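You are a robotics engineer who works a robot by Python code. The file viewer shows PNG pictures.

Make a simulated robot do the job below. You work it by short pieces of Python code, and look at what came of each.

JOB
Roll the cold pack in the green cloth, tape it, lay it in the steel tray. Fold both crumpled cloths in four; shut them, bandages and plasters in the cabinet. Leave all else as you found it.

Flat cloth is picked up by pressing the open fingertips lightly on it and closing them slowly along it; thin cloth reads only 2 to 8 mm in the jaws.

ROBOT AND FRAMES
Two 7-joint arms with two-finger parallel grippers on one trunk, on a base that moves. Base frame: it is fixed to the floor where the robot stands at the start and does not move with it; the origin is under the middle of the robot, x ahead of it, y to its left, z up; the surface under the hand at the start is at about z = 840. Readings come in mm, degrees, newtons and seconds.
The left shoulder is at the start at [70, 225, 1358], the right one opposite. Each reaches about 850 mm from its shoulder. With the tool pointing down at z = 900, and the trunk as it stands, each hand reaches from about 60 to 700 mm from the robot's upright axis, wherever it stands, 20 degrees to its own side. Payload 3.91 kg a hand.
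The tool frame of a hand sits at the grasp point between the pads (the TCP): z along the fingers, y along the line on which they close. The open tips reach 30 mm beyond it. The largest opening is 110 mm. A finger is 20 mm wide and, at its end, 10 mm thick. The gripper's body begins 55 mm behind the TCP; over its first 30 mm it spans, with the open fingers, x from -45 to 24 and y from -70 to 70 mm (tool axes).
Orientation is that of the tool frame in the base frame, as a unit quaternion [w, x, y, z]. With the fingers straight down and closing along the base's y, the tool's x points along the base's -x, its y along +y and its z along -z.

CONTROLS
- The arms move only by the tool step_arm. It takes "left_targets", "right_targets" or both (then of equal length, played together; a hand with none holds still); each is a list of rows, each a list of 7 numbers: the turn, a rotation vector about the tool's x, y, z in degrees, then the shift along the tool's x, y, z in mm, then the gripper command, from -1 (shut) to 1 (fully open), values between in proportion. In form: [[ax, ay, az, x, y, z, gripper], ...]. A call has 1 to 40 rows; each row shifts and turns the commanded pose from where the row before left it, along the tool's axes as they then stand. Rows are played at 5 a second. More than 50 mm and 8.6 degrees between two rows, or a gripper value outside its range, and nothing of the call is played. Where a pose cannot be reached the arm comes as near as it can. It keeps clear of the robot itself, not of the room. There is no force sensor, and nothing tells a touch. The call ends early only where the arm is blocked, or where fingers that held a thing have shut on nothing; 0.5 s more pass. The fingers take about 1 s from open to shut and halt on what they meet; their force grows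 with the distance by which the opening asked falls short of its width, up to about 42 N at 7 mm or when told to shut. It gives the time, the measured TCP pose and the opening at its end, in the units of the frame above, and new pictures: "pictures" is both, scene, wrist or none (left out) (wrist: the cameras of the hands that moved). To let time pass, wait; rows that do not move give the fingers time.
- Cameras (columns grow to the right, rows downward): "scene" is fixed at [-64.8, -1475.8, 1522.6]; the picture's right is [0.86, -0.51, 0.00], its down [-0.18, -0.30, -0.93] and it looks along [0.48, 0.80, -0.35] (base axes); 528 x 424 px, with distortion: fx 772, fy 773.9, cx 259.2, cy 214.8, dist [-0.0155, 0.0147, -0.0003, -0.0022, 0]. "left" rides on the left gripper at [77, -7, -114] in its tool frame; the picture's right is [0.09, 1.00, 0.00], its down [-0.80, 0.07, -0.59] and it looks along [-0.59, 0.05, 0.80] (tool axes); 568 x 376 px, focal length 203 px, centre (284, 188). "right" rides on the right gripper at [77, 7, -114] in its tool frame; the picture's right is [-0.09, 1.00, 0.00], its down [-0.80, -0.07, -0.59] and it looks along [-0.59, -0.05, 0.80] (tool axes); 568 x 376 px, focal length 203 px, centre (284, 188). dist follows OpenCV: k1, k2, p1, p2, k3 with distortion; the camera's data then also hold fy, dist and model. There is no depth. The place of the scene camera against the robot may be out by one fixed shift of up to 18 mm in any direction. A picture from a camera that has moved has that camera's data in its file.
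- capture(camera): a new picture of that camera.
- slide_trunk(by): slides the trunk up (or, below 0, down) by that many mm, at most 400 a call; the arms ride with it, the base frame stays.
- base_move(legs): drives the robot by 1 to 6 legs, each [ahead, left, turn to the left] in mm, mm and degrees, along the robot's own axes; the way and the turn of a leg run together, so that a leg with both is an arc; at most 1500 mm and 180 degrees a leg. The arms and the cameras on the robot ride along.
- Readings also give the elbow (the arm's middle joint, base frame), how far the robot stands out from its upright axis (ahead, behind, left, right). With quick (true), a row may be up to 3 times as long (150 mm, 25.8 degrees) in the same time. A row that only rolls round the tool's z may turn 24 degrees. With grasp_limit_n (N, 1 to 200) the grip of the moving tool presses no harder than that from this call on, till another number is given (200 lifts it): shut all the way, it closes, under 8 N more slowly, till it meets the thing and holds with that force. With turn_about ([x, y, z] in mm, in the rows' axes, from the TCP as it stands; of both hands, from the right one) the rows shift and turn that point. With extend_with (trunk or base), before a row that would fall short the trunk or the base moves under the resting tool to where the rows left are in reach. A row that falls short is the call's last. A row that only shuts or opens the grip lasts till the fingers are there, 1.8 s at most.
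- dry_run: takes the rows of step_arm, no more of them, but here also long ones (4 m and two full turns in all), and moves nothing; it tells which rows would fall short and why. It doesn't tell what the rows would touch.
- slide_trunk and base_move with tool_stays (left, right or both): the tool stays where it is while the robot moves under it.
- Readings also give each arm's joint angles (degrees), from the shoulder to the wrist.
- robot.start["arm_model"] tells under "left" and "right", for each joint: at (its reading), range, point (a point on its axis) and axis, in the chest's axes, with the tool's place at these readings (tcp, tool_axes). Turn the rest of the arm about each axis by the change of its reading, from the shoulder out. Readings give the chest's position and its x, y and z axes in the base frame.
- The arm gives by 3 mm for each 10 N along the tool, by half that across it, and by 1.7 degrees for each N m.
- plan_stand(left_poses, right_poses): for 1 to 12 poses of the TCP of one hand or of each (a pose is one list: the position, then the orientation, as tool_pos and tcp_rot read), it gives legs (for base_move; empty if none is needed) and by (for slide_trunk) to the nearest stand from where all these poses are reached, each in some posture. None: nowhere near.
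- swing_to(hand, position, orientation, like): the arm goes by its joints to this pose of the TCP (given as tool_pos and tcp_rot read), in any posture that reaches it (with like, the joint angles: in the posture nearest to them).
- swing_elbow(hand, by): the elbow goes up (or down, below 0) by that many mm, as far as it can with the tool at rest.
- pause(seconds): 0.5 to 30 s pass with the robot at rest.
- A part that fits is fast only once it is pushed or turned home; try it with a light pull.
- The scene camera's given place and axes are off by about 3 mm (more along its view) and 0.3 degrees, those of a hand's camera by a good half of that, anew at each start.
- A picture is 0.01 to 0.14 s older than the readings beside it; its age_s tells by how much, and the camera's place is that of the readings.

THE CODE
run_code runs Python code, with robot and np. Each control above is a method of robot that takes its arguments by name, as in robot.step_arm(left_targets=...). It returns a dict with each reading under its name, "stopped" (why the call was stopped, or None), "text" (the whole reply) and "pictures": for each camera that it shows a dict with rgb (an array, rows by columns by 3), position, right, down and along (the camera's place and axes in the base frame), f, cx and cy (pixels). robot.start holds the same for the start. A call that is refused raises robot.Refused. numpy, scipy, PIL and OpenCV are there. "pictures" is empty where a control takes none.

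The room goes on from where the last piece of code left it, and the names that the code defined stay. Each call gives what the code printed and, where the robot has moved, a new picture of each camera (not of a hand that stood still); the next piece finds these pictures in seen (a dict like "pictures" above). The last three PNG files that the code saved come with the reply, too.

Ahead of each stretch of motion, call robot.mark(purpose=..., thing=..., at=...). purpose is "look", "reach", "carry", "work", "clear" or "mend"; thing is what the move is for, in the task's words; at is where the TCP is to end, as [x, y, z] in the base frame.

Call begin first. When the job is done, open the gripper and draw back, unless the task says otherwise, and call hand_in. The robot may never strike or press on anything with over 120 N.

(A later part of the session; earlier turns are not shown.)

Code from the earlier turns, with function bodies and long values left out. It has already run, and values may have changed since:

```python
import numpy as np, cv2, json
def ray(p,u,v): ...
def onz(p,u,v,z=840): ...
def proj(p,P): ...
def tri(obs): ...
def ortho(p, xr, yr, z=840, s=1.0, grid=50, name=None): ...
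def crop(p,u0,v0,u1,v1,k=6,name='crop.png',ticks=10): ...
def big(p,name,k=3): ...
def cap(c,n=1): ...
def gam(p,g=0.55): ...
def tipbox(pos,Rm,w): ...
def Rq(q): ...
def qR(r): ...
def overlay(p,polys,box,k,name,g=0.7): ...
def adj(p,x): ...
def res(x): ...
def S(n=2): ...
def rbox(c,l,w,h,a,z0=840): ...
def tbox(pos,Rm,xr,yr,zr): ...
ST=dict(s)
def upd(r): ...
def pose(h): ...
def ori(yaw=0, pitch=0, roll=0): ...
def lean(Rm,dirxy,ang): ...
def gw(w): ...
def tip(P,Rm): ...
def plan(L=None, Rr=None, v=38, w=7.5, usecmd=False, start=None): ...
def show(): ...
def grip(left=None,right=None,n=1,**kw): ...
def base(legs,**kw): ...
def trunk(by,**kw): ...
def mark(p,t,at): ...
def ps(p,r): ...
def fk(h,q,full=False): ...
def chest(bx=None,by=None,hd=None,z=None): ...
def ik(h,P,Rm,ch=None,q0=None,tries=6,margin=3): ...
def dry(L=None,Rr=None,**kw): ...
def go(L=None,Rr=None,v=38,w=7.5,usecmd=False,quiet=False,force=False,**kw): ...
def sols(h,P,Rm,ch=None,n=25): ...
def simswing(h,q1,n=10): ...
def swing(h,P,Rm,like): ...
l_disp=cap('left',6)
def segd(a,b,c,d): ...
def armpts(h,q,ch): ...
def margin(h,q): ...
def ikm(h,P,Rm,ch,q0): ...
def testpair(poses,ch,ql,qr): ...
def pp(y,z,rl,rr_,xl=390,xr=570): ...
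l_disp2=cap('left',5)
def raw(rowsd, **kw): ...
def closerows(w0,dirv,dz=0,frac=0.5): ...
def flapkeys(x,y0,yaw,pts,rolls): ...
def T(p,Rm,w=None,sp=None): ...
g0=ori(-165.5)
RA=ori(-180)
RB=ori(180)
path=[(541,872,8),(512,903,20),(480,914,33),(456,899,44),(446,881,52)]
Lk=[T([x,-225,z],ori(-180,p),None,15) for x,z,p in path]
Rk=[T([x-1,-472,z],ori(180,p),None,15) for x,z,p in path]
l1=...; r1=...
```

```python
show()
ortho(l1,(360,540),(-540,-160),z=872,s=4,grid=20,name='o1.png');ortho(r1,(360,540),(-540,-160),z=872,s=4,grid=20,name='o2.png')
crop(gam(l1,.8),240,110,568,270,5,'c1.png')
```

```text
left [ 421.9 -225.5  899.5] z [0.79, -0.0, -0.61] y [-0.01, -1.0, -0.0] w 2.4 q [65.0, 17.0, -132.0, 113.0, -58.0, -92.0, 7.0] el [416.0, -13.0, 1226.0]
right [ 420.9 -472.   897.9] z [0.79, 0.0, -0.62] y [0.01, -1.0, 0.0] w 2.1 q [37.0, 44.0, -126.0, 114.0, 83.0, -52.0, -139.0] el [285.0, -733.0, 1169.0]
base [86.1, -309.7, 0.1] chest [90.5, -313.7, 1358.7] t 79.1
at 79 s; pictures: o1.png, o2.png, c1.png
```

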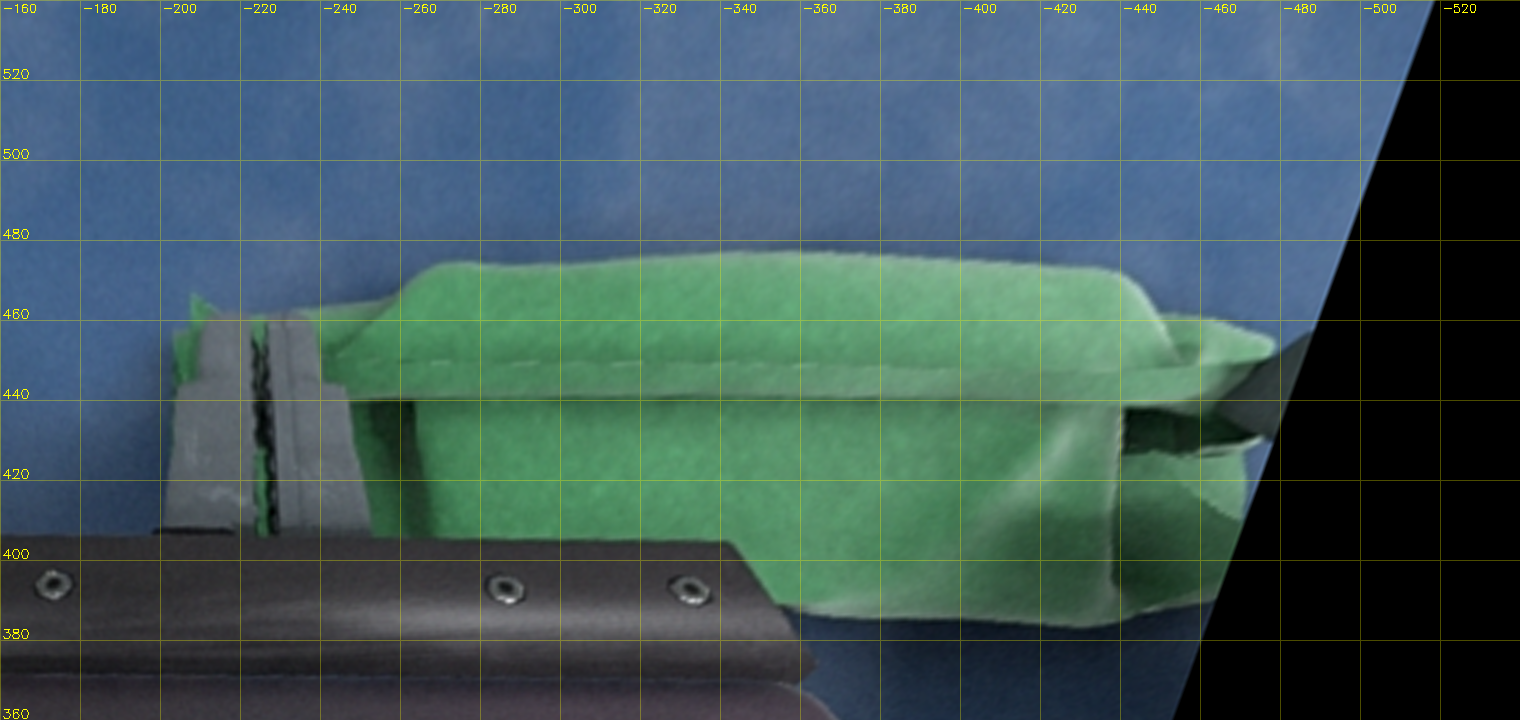

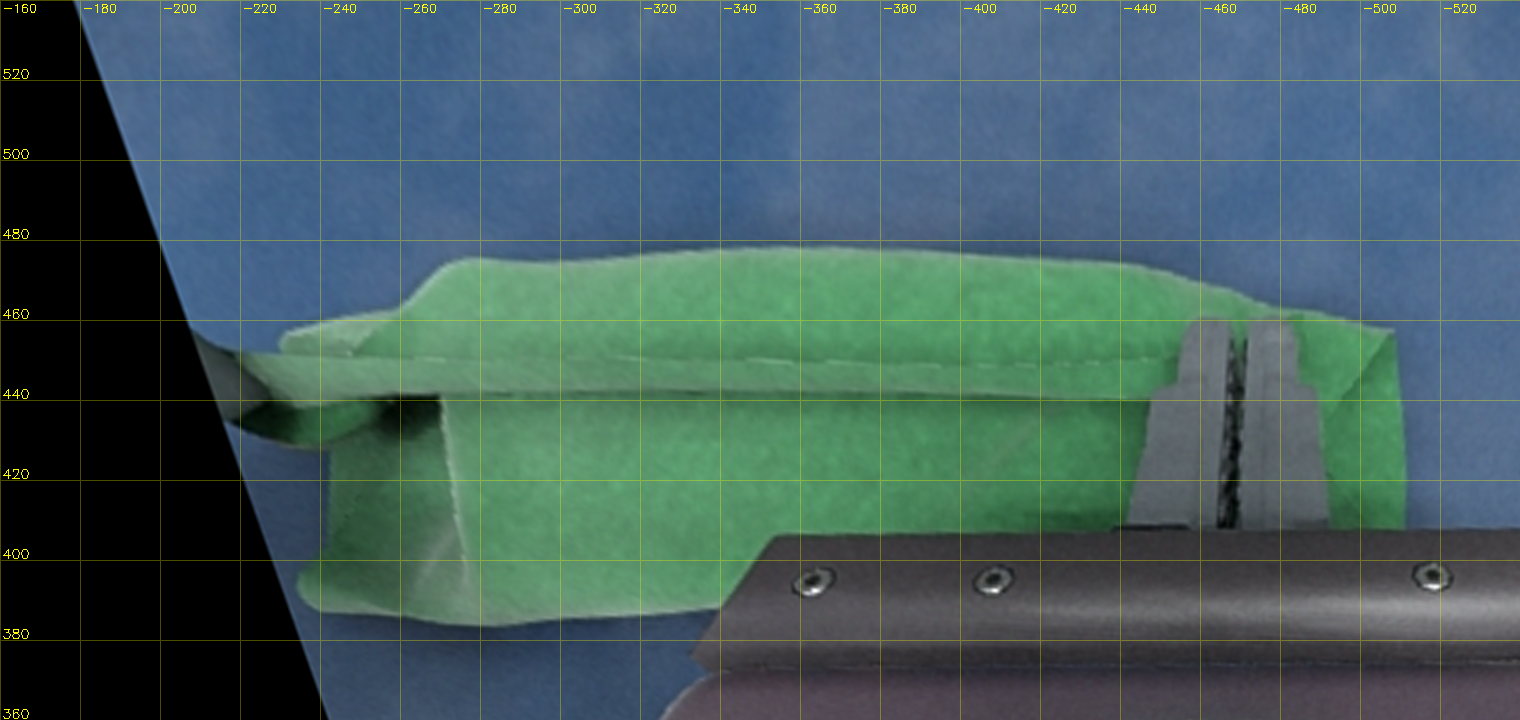

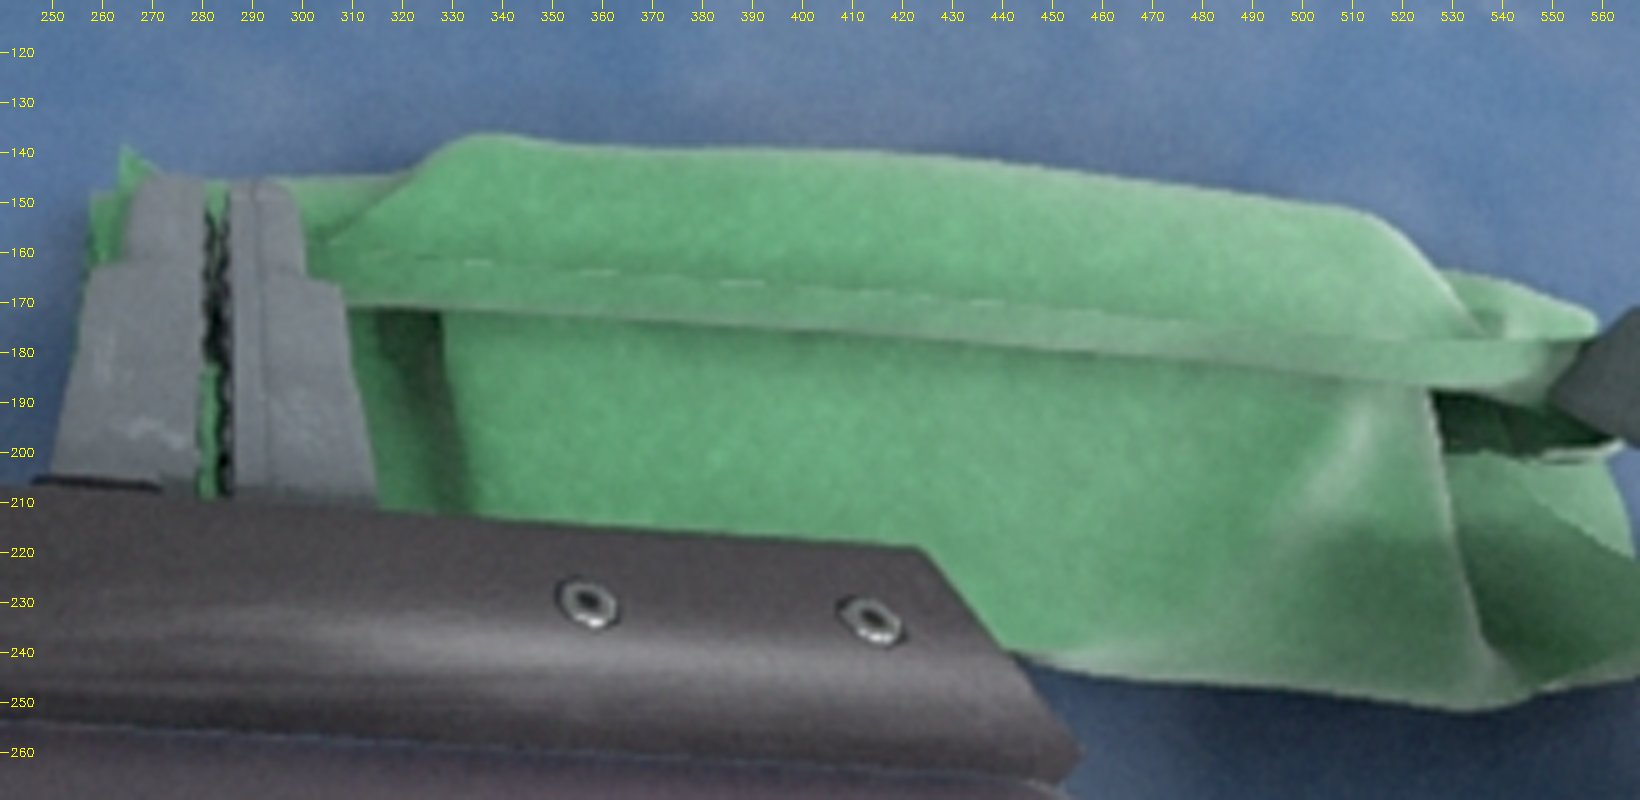

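```python
a=ori(-180,52); b=ori(180,52)
Lk=[T([441,-225,875],a,None,8),T([438,-212,874],a,32,8),T([415,-208,890],a,32,15),T([410,-200,925],ori(-180,42),32,25)]
Rk=[T([440,-472,875],b,None,8),T([437,-485,874],b,32,8),T([414,-489,890],b,32,15),T([430,-480,925],ori(180,42),32,25)]
if dry(L=Lk,Rr=Rk):
    mark('clear','green cloth',Lk[-1][0])
    go(L=Lk,Rr=Rk); show()
    l1=cap('left',2); r1=cap('right',2); s1=S()
    ortho(l1,(360,540),(-540,-160),z=870,s=4,grid=20,name='o1.png');ortho(r1,(360,540),(-540,-160),z=870,s=4,grid=20,name='o2.png')
```

```text
8 rows: every row is in reach
left 8 rows; at [ 390.6 -198.5  946.5] err [ 0.7  1.5 -0.8] ang 0.3 w 32.5
right 8 rows; at [ 410.7 -479.8  947.8] err [0.8 0.2 0.5] ang 0.4 w 32.2
left [ 390.6 -198.5  946.5] z [0.67, 0.0, -0.75] y [-0.0, -1.0, -0.0] w 32.5 q [71.0, 36.0, -130.0, 131.0, -35.0, -86.0, -24.0] el [391.0, 75.0, 1264.0]
right [ 410.7 -479.8  947.8] z [0.67, -0.0, -0.74] y [-0.01, -1.0, -0.0] w 32.2 q [25.0, 56.0, -105.0, 130.0, 70.0, -58.0, -147.0] el [230.0, -776.0, 1192.0]
base [86.1, -309.7, 0.1] chest [90.6, -313.5, 1359.4] t 81.9
at 82 s; pictures: scene, right, left, o1.png, o2.png
```

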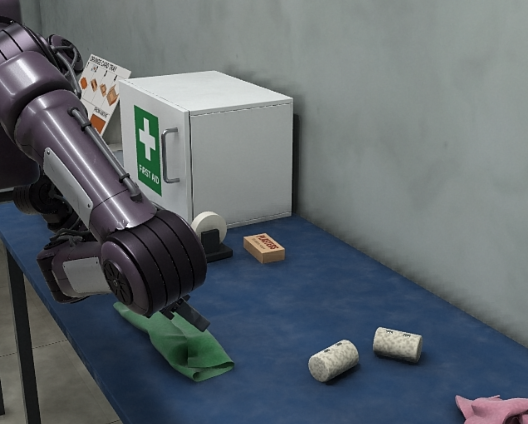

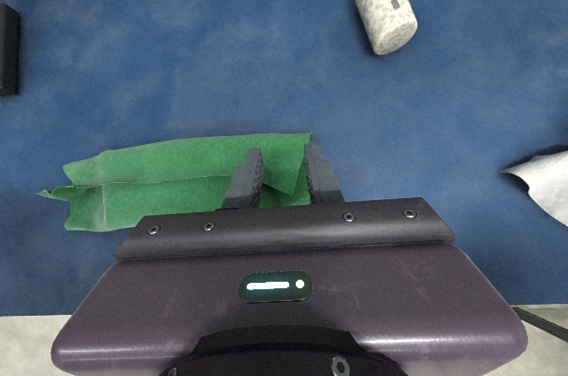

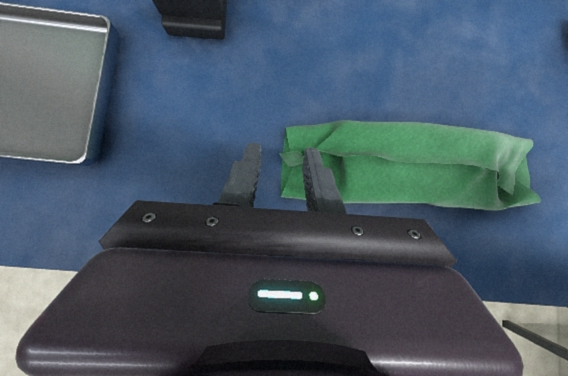

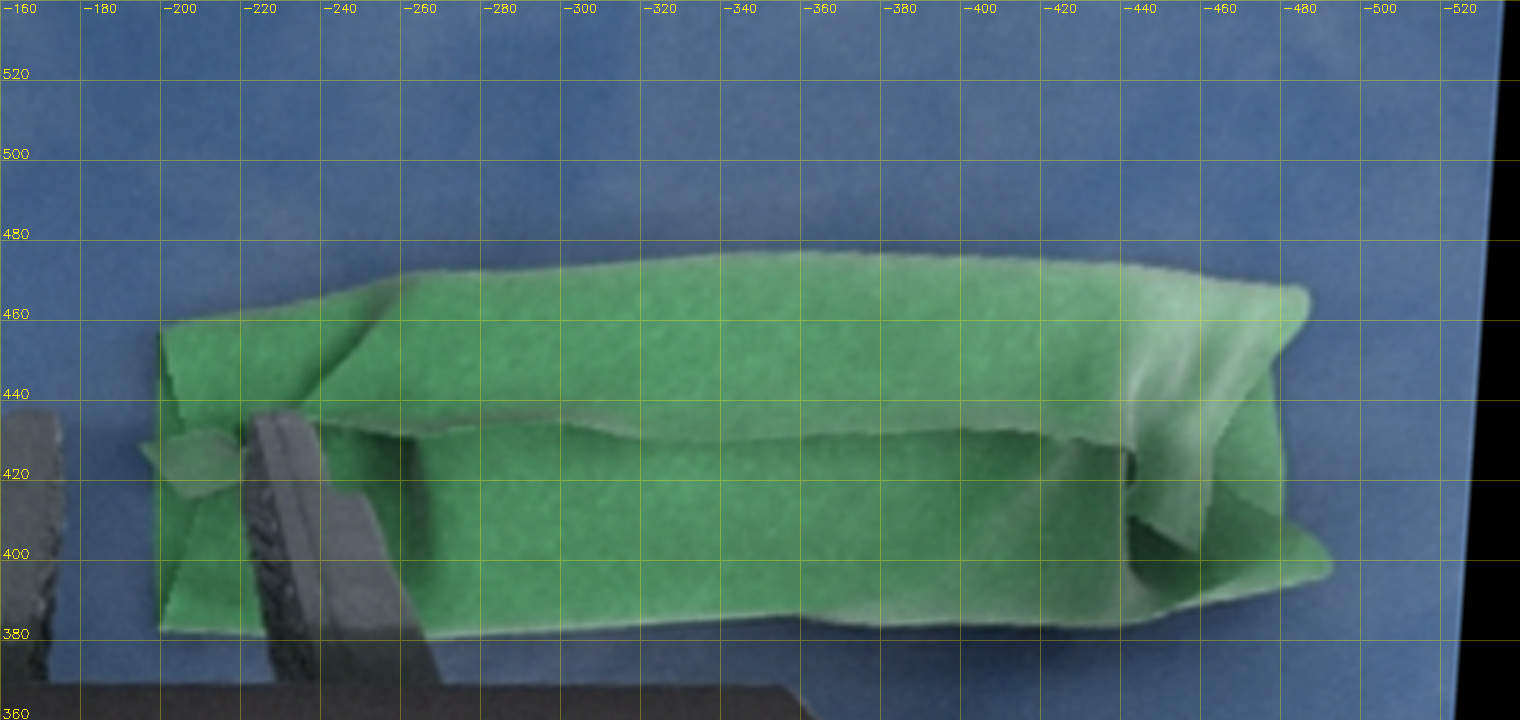

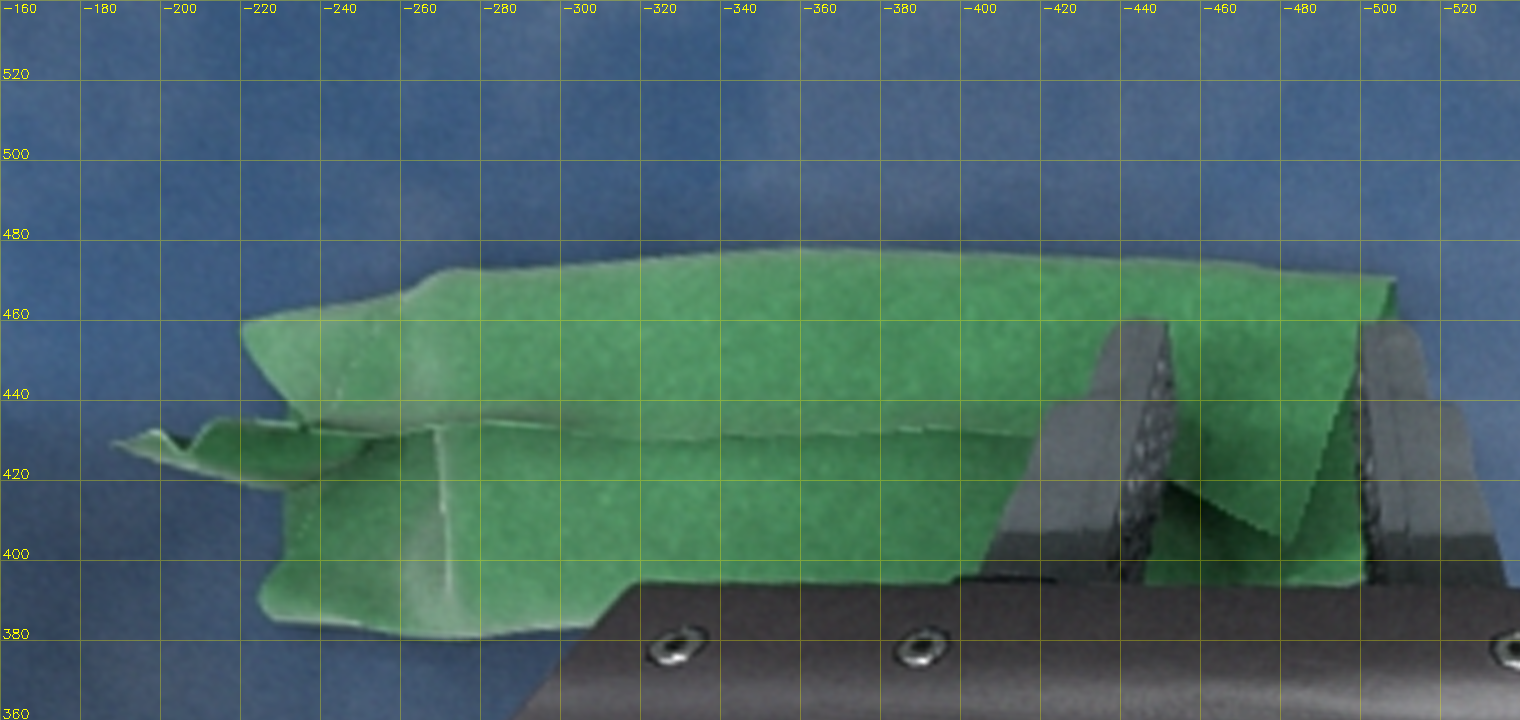

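```python
crop(l_disp2,325,10,405,90,12,'c1.png')
l_d3=l1
crop(gam(s1,.7),145,200,235,270,12,'c2.png')
```

```text
at 82 s; pictures: c1.png, c2.png
```

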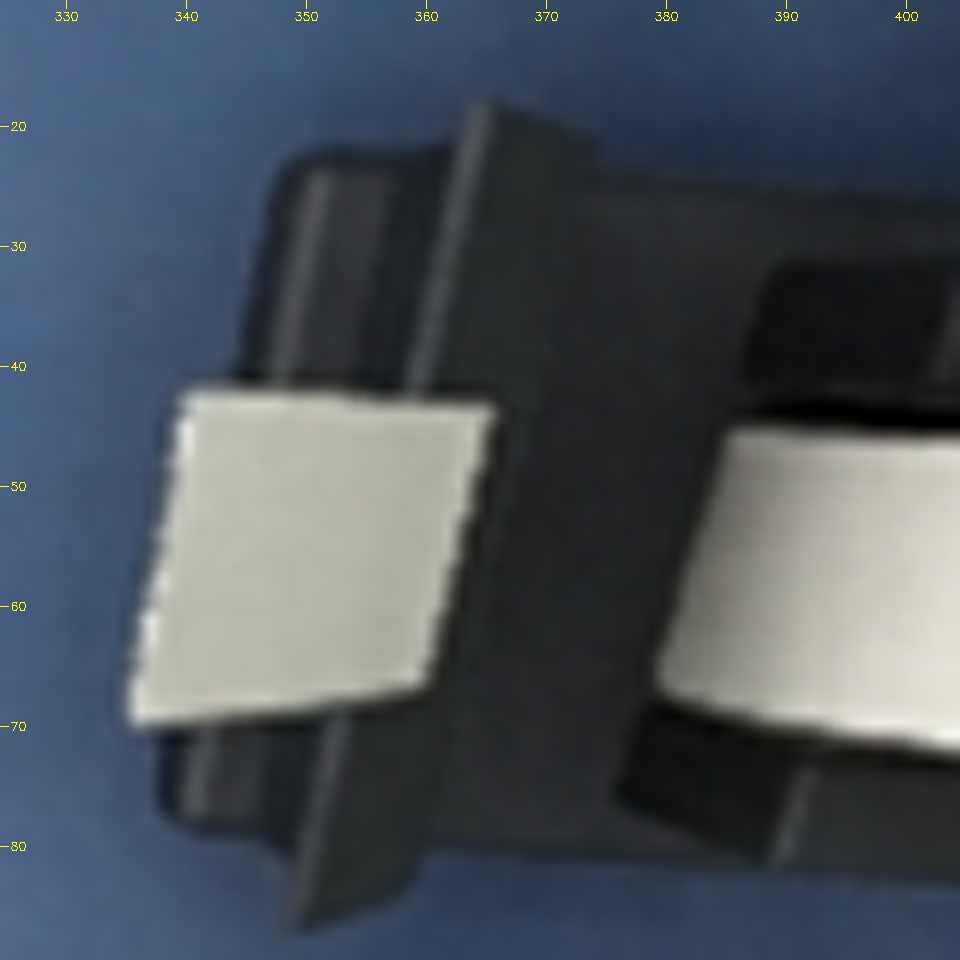

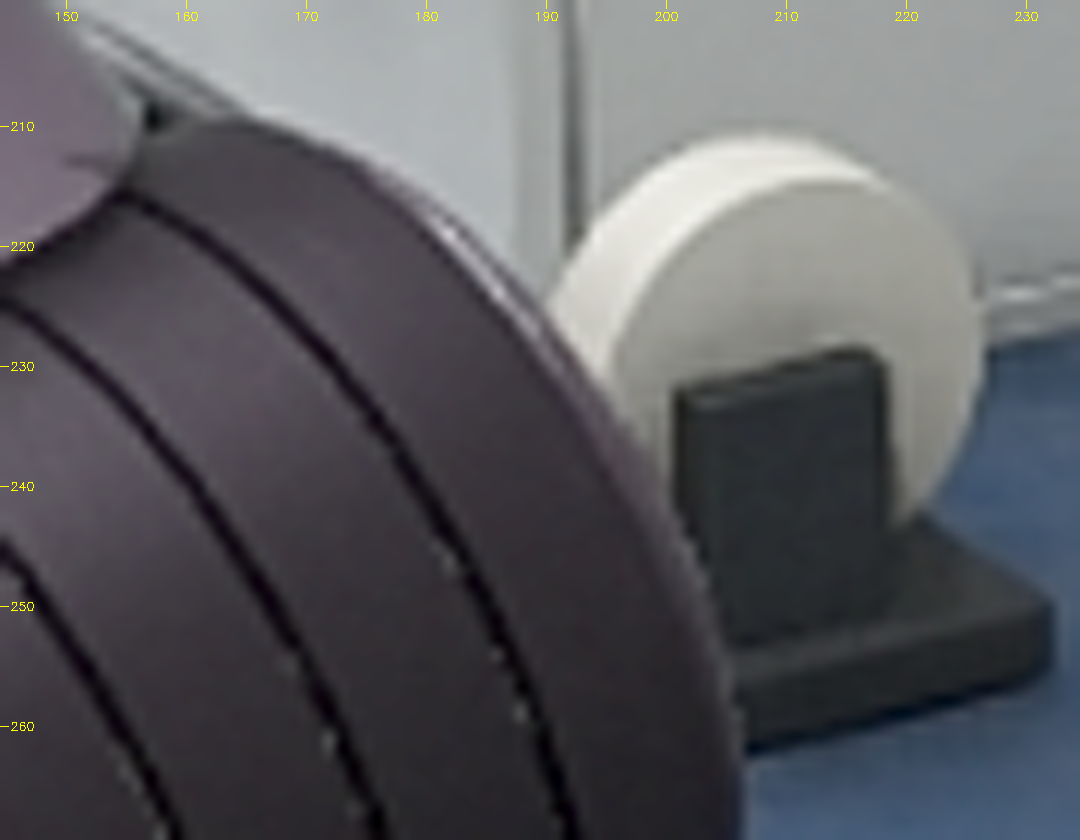

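```python
C=[]
for a,b in [((195.5,118.3),(339.7,42)),((199,137.5),(335,70)),((239.8,107.4),(365.6,43.2)),((240.8,124.3),(360,66.5))]:
    X,e=tri([(l_disp,*a),(l_disp2,*b)]); C.append(X); print(X,e)
C=np.array(C); t_tip=C[:2].mean(0); t_root=C[2:].mean(0); d=t_root-t_tip; print(t_tip,t_root,np.linalg.norm(d),np.degrees(np.arctan2(-d[2],d[0])))
print(tri([(l_disp,226.5,92.7),(l_disp2,364.5,17.8)]),tri([(l_disp,231.3,142),(l_disp2,349,87)]))
ql=ST['left_joint angles']; qr=ST['right_joint angles']
for b in[(86,-310,0,1358),(0,-310,0,1358),(-30,-290,0,1358)]:
    ch=chest(*b); print(b)
    for P,Rm in[([530,-85,965],ori(-90,43)),([390,-350,905],ori(-90,65)),([390,-350,905],ori(-90,50))]:
        e,q=ikm('left',P,Rm,ch,[70,30,-110,110,-40,-30,50]); print(round(e,1),q.round(),armpts('left',q,ch)[1:4].round().tolist())
```

```text
[534.9 -72.4 964.3] [array([0.1, 0.1]), array([-0. , -0.2])]
[535.7 -96.6 965.5] [array([0.1, 0.2]), array([-0. , -0.2])]
[578.9 -70.4 909.2] [array([0.1, 0.2]), array([-0. , -0.2])]
[579.6 -94.9 909.7] [array([0.1, 0.2]), array([-0. , -0.2])]
[535.3 -84.5 964.9] [579.3 -82.6 909.5] 70.78117018295124 51.56226921343247
(array([565.2, -48.7, 925. ]), [array([0.1, 0.1]), array([-0. , -0.2])]) (array([ 567.2, -117.4,  925.9]), [array([0.1, 0.1]), array([-0. , -0.2])])
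(86, -310, 0, 1358)
0.0 [  79.   66. -127.  123.   -2.  -52.   15.] [[287.0, 181.0, 1319.0], [381.0, -28.0, 1148.0], [400.0, -85.0, 1104.0]]
0.0 [  54.   -0. -130.   98.  -29. -108.   68.] [[391.0, -104.0, 1171.0], [266.0, -323.0, 1036.0], [218.0, -350.0, 985.0]]
0.0 [  52.    9. -119.  105.  -26.  -97.   54.] [[385.0, -56.0, 1165.0], [290.0, -307.0, 1068.0], [244.0, -350.0, 1027.0]]
(0, -310, 0, 1358)
0.0 [  81.   57. -120.  109.  -17.  -44.   28.] [[245.0, 155.0, 1320.0], [382.0, -39.0, 1160.0], [400.0, -85.0, 1104.0]]
0.0 [  61.    0. -128.   92.  -35.  -95.   72.] [[328.0, -101.0, 1204.0], [254.0, -327.0, 1047.0], [218.0, -350.0, 985.0]]
0.0 [  58.   11. -114.   98.  -33.  -85.   57.] [[319.0, -50.0, 1193.0], [279.0, -309.0, 1079.0], [244.0, -350.0, 1027.0]]
(-30, -290, 0, 1358)
0.0 [  81.   50. -118.  103.  -21.  -43.   33.] [[242.0, 152.0, 1318.0], [383.0, -42.0, 1163.0], [400.0, -85.0, 1104.0]]
0.0 [  63.   -2. -127.   87.  -30.  -90.   67.] [[302.0, -94.0, 1213.0], [247.0, -321.0, 1048.0], [218.0, -350.0, 985.0]]
0.0 [  59.    7. -112.   92.  -35.  -80.   56.] [[293.0, -48.0, 1196.0], [274.0, -309.0, 1082.0], [244.0, -350.0, 1027.0]]
at 82 s; pictures: none, as the robot has not moved
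```

```python
d=d/np.linalg.norm(d); RT=ori(-90,39)
Lk=[T([455,-140,985],ori(-135,40),32),T(t_tip-22*d,RT,32)]
Rk=[T([465,-475,935],ori(180,20),20),T([490,-450,925],ori(180,0),0)]
if dry(L=Lk,Rr=Rk):
    mark('reach','tape',Lk[-1][0])
    go(L=Lk,Rr=Rk); show()
    l1=cap('left',3)
    overlay(l1,[C[[0,1,3,2]]],(150,40,420,230),5,'c1.png')
```

```text
14 rows: every row is in reach
left 14 rows; at [ 503.1  -85.7 1004.4] err [ 0.4 -0.6 -1. ] ang 0.3 w 32.5
right 14 rows; at [ 490.2 -450.8  954.2] err [ 0.2 -0.8 -0.8] ang 0.3 w 0.0
left [ 503.1  -85.7 1004.4] z [0.63, -0.0, -0.78] y [0.78, 0.0, 0.63] w 32.5 q [80.0, 73.0, -118.0, 133.0, -23.0, -53.0, 27.0] el [256.0, 195.0, 1332.0]
right [ 490.2 -450.8  954.2] z [0.0, -0.0, -1.0] y [0.0, -1.0, 0.0] w 0.0 q [-6.0, -9.0, -3.0, 112.0, -31.0, -108.0, -148.0] el [147.0, -489.0, 1063.0]
base [86.1, -309.7, 0.1] chest [91.1, -311.2, 1359.2] t 86.8
at 87 s; pictures: scene, right, left, c1.png
```

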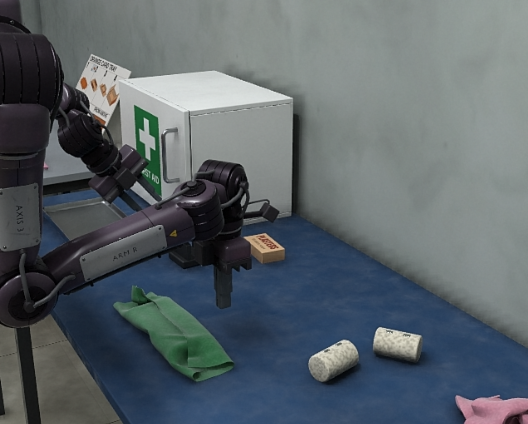

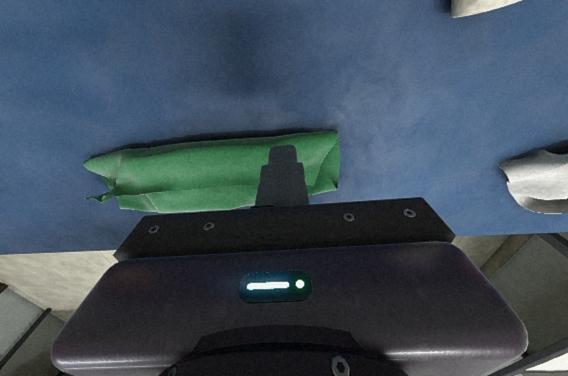

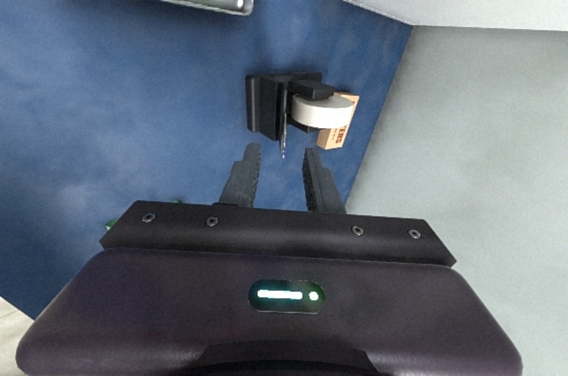

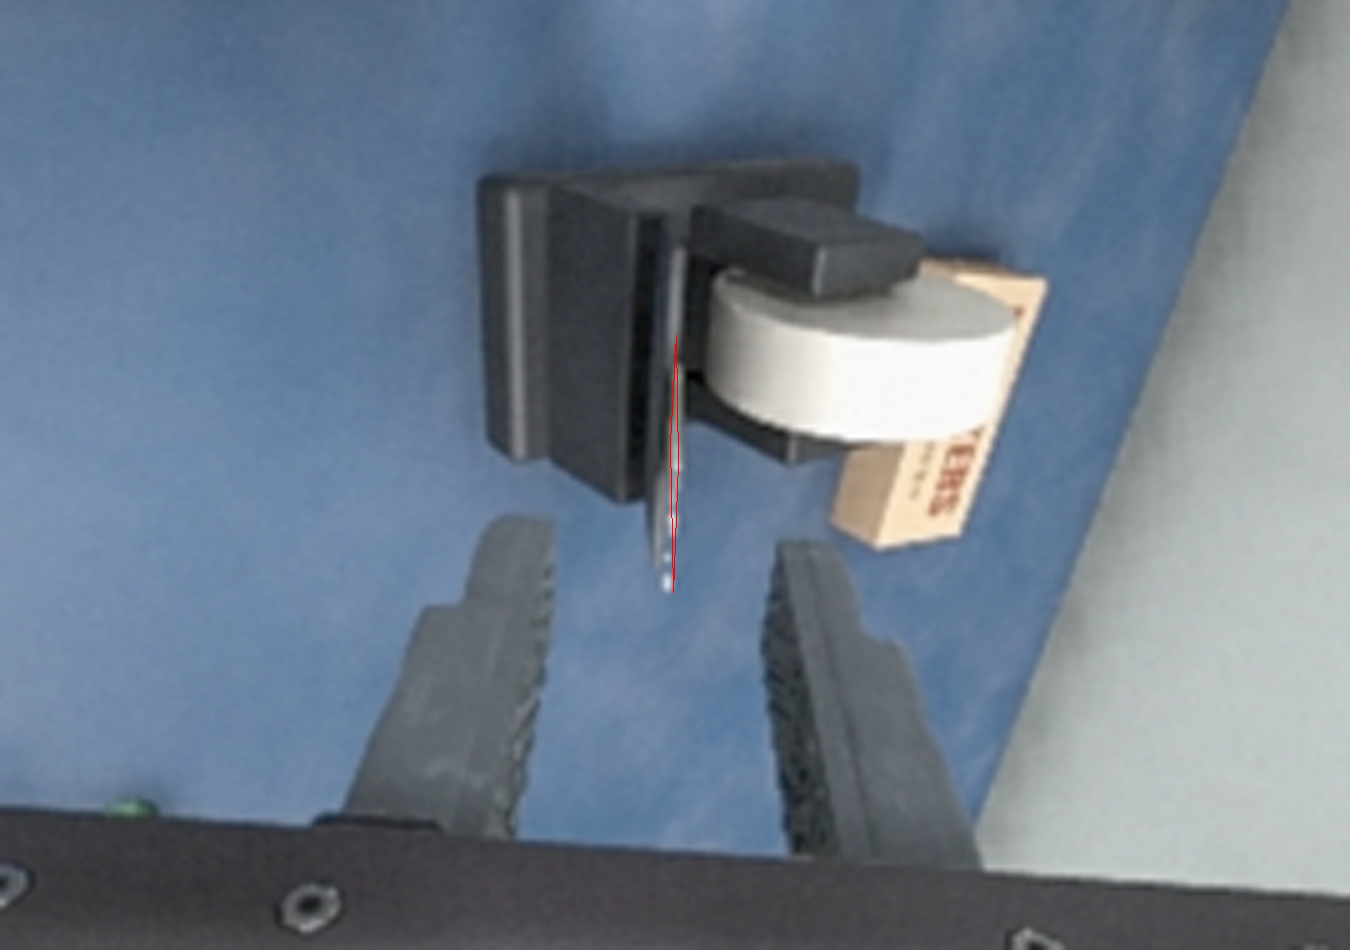

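```python
nrm=RT.apply([0,1,0])
mark('reach','tape',tip(t_tip+18*d,RT))
go(L=[T(t_tip+18*d+0.5*nrm,RT,22,14)])
grip(left=0,grasp_limit_n=200)
l1=cap('left',3); crop(gam(l1,.7),200,60,380,220,6,'c1.png')
```

```text
left 4 rows; at [528.3 -83.6 974.9] err [0.3 0.5 0.5] ang 0.1 w 22.4
grip 1.4 0.0 None
at 89 s; pictures: scene, left, c1.png
```

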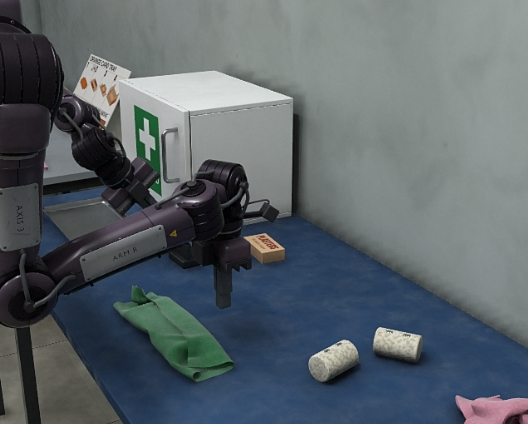

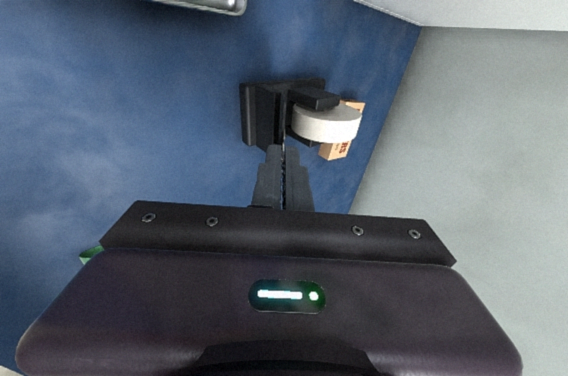

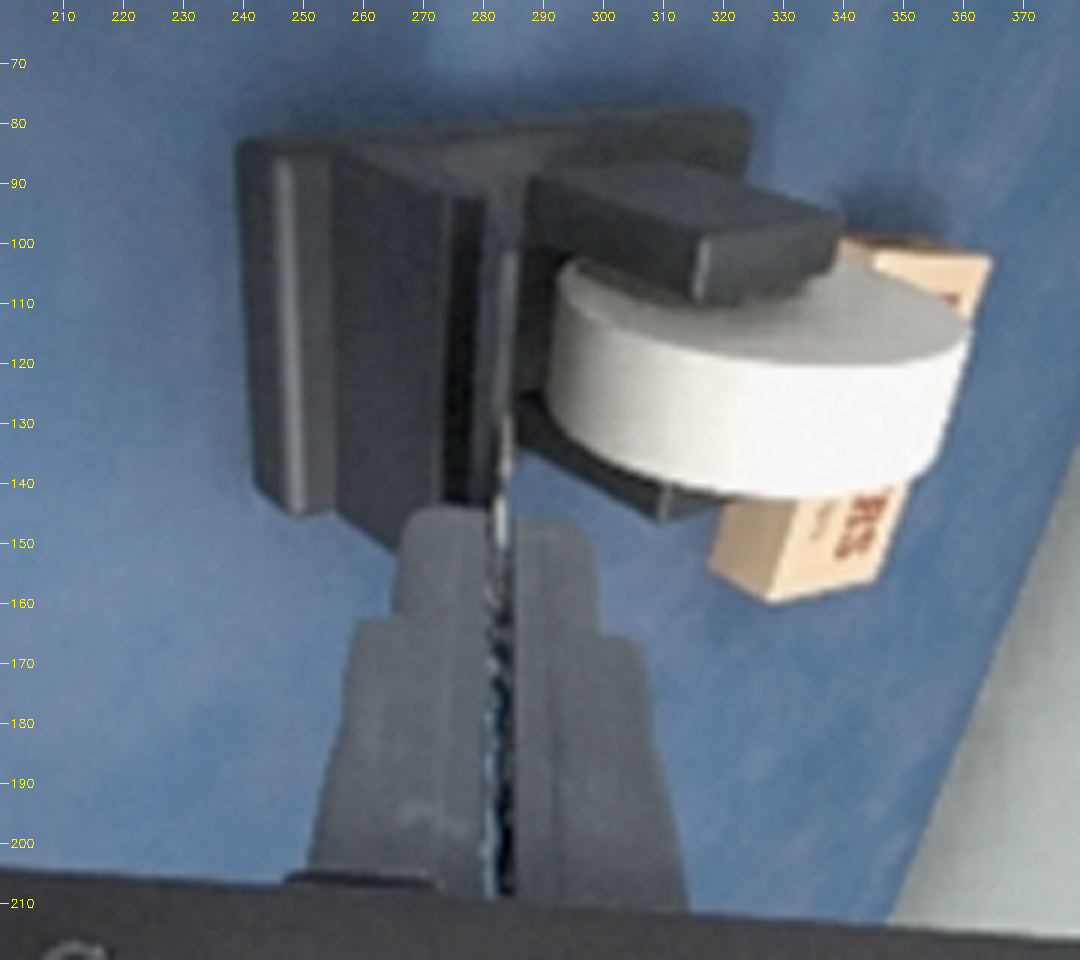

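```python
R2=ori(-90,27); z2=R2.apply([0,0,1])
p1=t_root+3*nrm-52.5*z2
mark('carry','tape',tip(p1+[0,0,30],R2))
go(L=[T(p1,R2,None,5),T(p1+[0,0,30],R2,None,10)],w=4)
l1=cap('left',3); crop(gam(l1,.7),200,60,380,220,6,'c1.png')
```

```text
left 9 rows; at [ 543.8  -82.4 1014.8] err [-0.3  0.2 -0.1] ang 0.3 w 1.4
at 91 s; pictures: scene, left, c1.png
```

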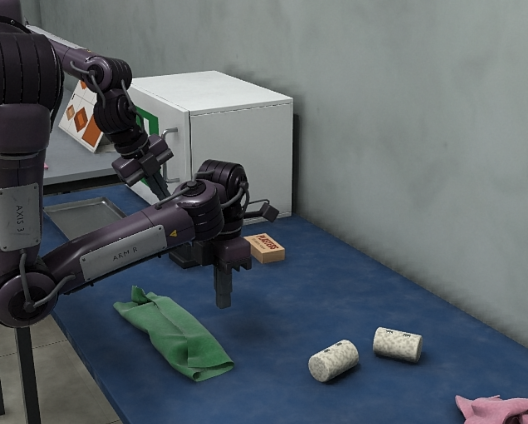

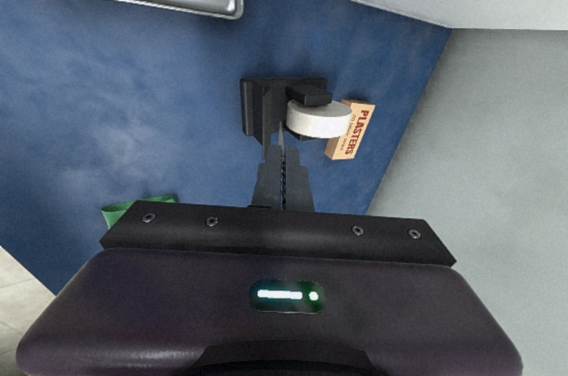

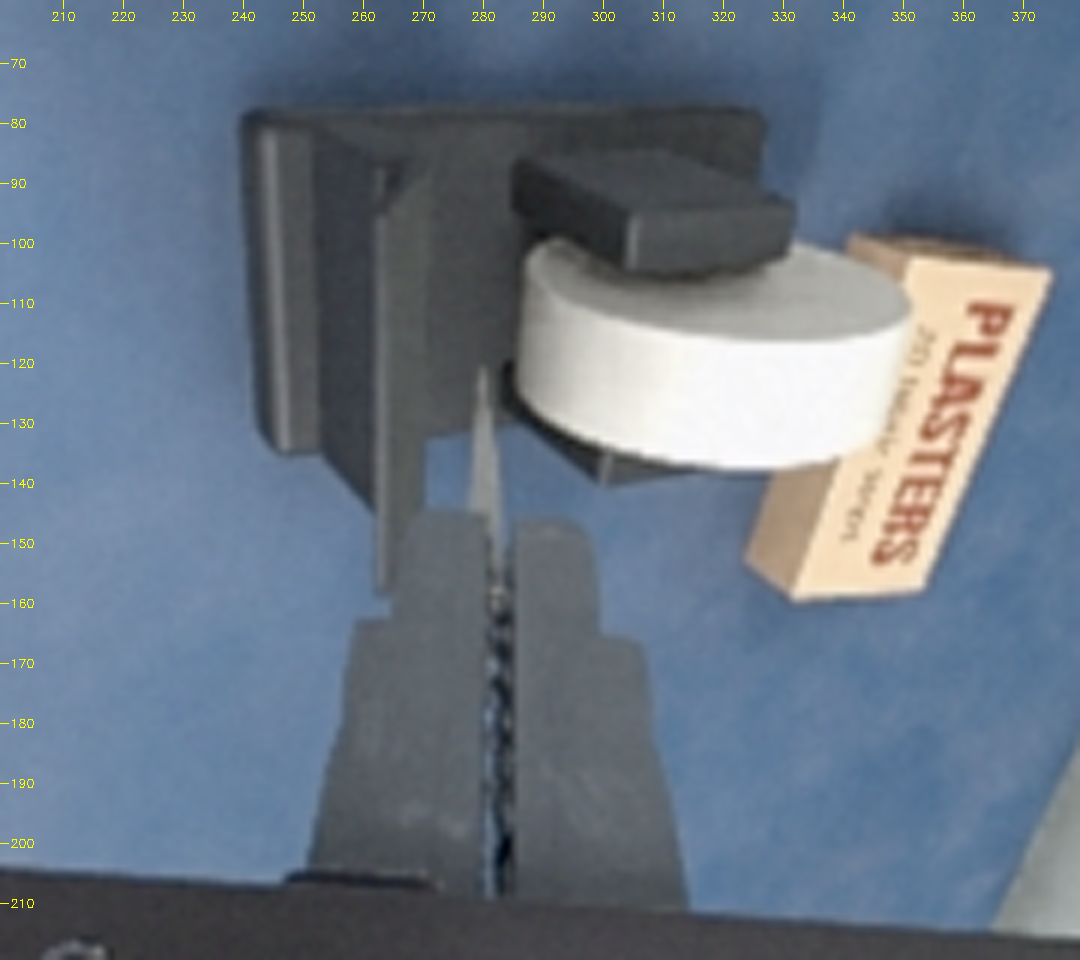

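```python
R3=ori(-90,62)
Lk=[T([500,-170,990],ori(-90,40)),T([430,-320,945],ori(-90,58)),T([419,-350,915],R3,None,20)]
if dry(L=Lk):
    mark('carry','tape',Lk[-1][0])
    go(L=Lk); show()
    l1=cap('left',3); r1=cap('right',3); s1=S(3)
    crop(gam(l1,.7),180,20,400,220,5,'c1.png'); crop(gam(r1,.7),70,100,350,240,5,'c2.png'); crop(gam(s1,.7),100,260,250,390,7,'c3.png')
```

```text
11 rows: every row is in reach
left 11 rows; at [ 392.6 -349.7  928.8] err [ 0.1  0.3 -0.3] ang 0.5 w 1.4
left [ 392.6 -349.7  928.8] z [0.88, 0.0, -0.47] y [0.47, 0.0, 0.88] w 1.4 q [44.0, 6.0, -112.0, 100.0, -59.0, -112.0, 81.0] el [358.0, -73.0, 1137.0]
right [ 489.9 -451.8  954.1] z [0.0, 0.0, -1.0] y [0.01, -1.0, 0.0] w 0.0 q [-6.0, -9.0, -3.0, 112.0, -31.0, -108.0, -148.0] el [147.0, -489.0, 1063.0]
base [86.1, -309.7, 0.1] chest [90.8, -313.1, 1359.2] t 95.3
at 95 s; pictures: scene, left, c1.png, c2.png, c3.png
```

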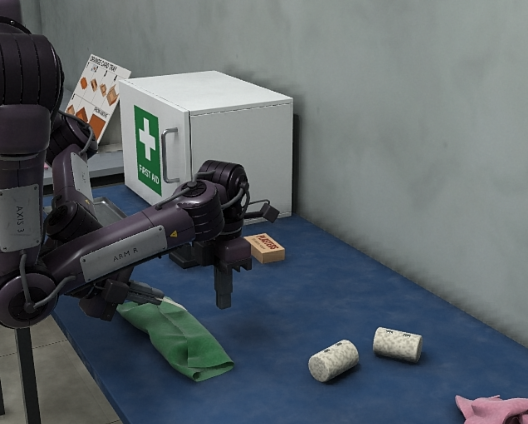

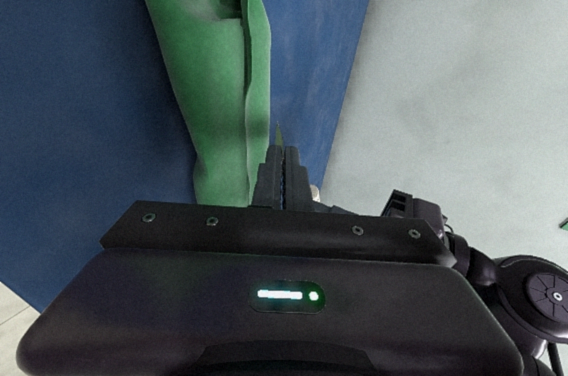

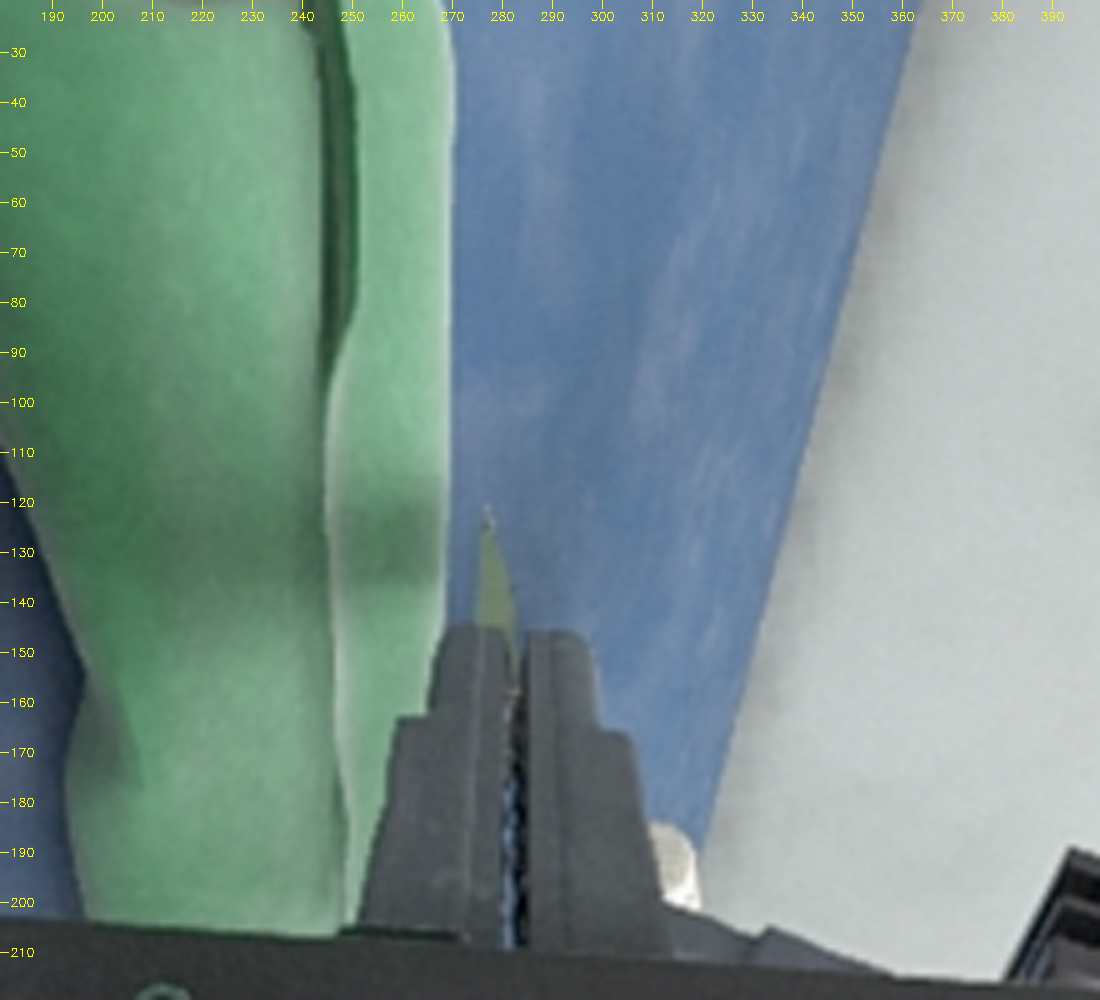

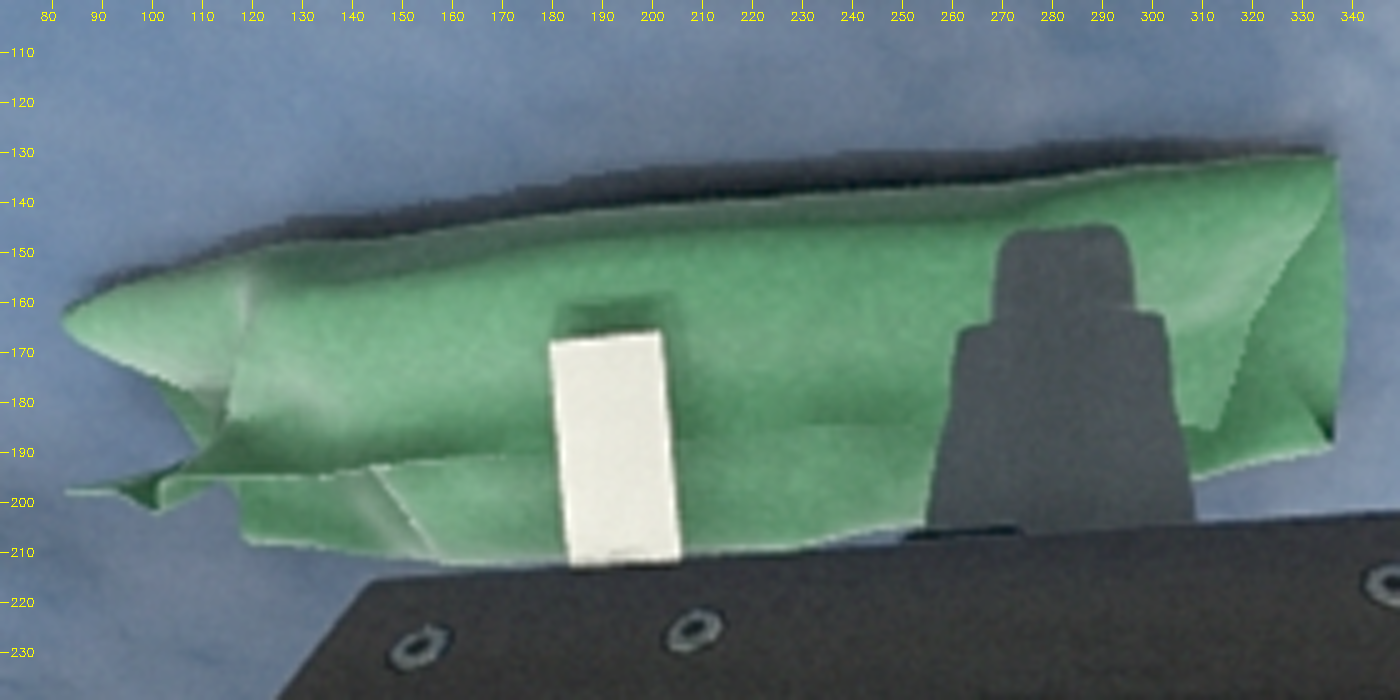

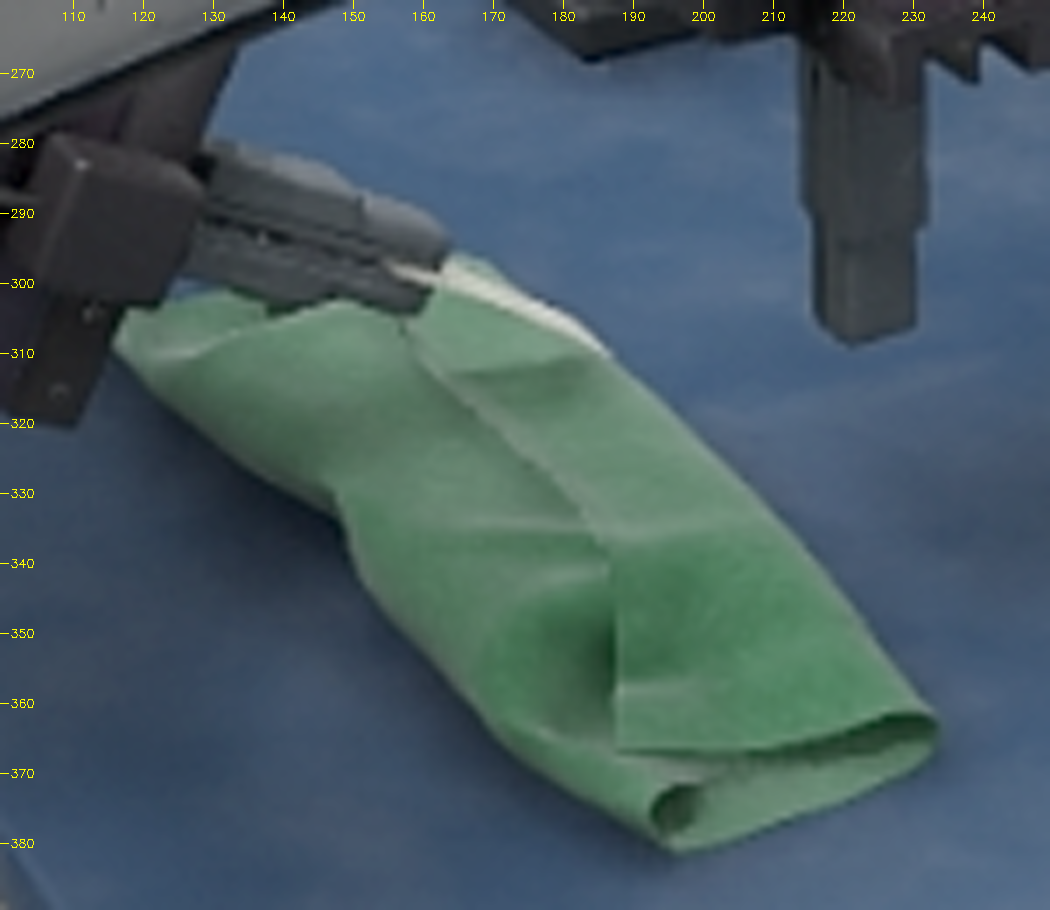

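```python
print(tri([(r1,201.5,165.5),(s1,187,310.5)]),tri([(r1,179.5,167.5),(l1,277.3,120.5)]))
RB=ori(180)
Lk=[T([420,-350,902],R3,None,8),T([420,-350,894],R3,None,6)]
Rk=[T([470,-390,915],RB),T([455,-350,893],RB)]
dry(L=Lk,Rr=Rk)
for P in[[455,-350,868],[430,-350,868],[403,-350,868]]:
    dry(Rr=[T([470,-390,915],RB),T(P,RB)])
```

```text
(array([ 463.7, -360.1,  879.6]), [array([ 0.2, -0.2]), array([-0.1, -0.1])]) (array([ 464. , -337.4,  881.9]), [array([0.8, 0.1]), array([ 0.4, -0.7])])
5 rows: every row is in reach
5 rows: every row is in reach
5 rows: every row is in reach
6 rows: every row is in reach
at 95 s; pictures: scene
```

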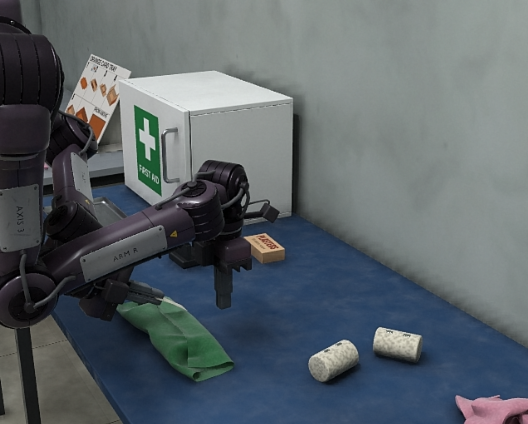

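```python
Lk=[T([418,-350,900],R3,None,8),T([417,-350,890],R3,None,6),T([417,-350,890],R3)]
Rk=[T([470,-390,912],RB),T([453,-349,890],RB),T([452,-349,866],RB,None,7)]
if dry(L=Lk,Rr=Rk):
    mark('work','tape',Rk[-1][0])
    go(L=Lk,Rr=Rk)
    l1=cap('left',3); r1=cap('right',3); s1=S(3)
    crop(gam(l1,.7),180,20,400,220,5,'c1.png'); crop(gam(r1,.7),170,80,400,220,5,'c2.png'); crop(gam(s1,.7),100,260,250,390,7,'c3.png')
```

```text
9 rows: every row is in reach
left 9 rows; at [ 390.9 -350.1  904.1] err [ 0.4 -0.1  0. ] ang 0.5 w 1.4
right 9 rows; at [ 452.1 -348.6  898.3] err [0.1 0.4 2.3] ang 0.3 w 0.0
at 97 s; pictures: scene, right, left, c1.png, c2.png, c3.png
```

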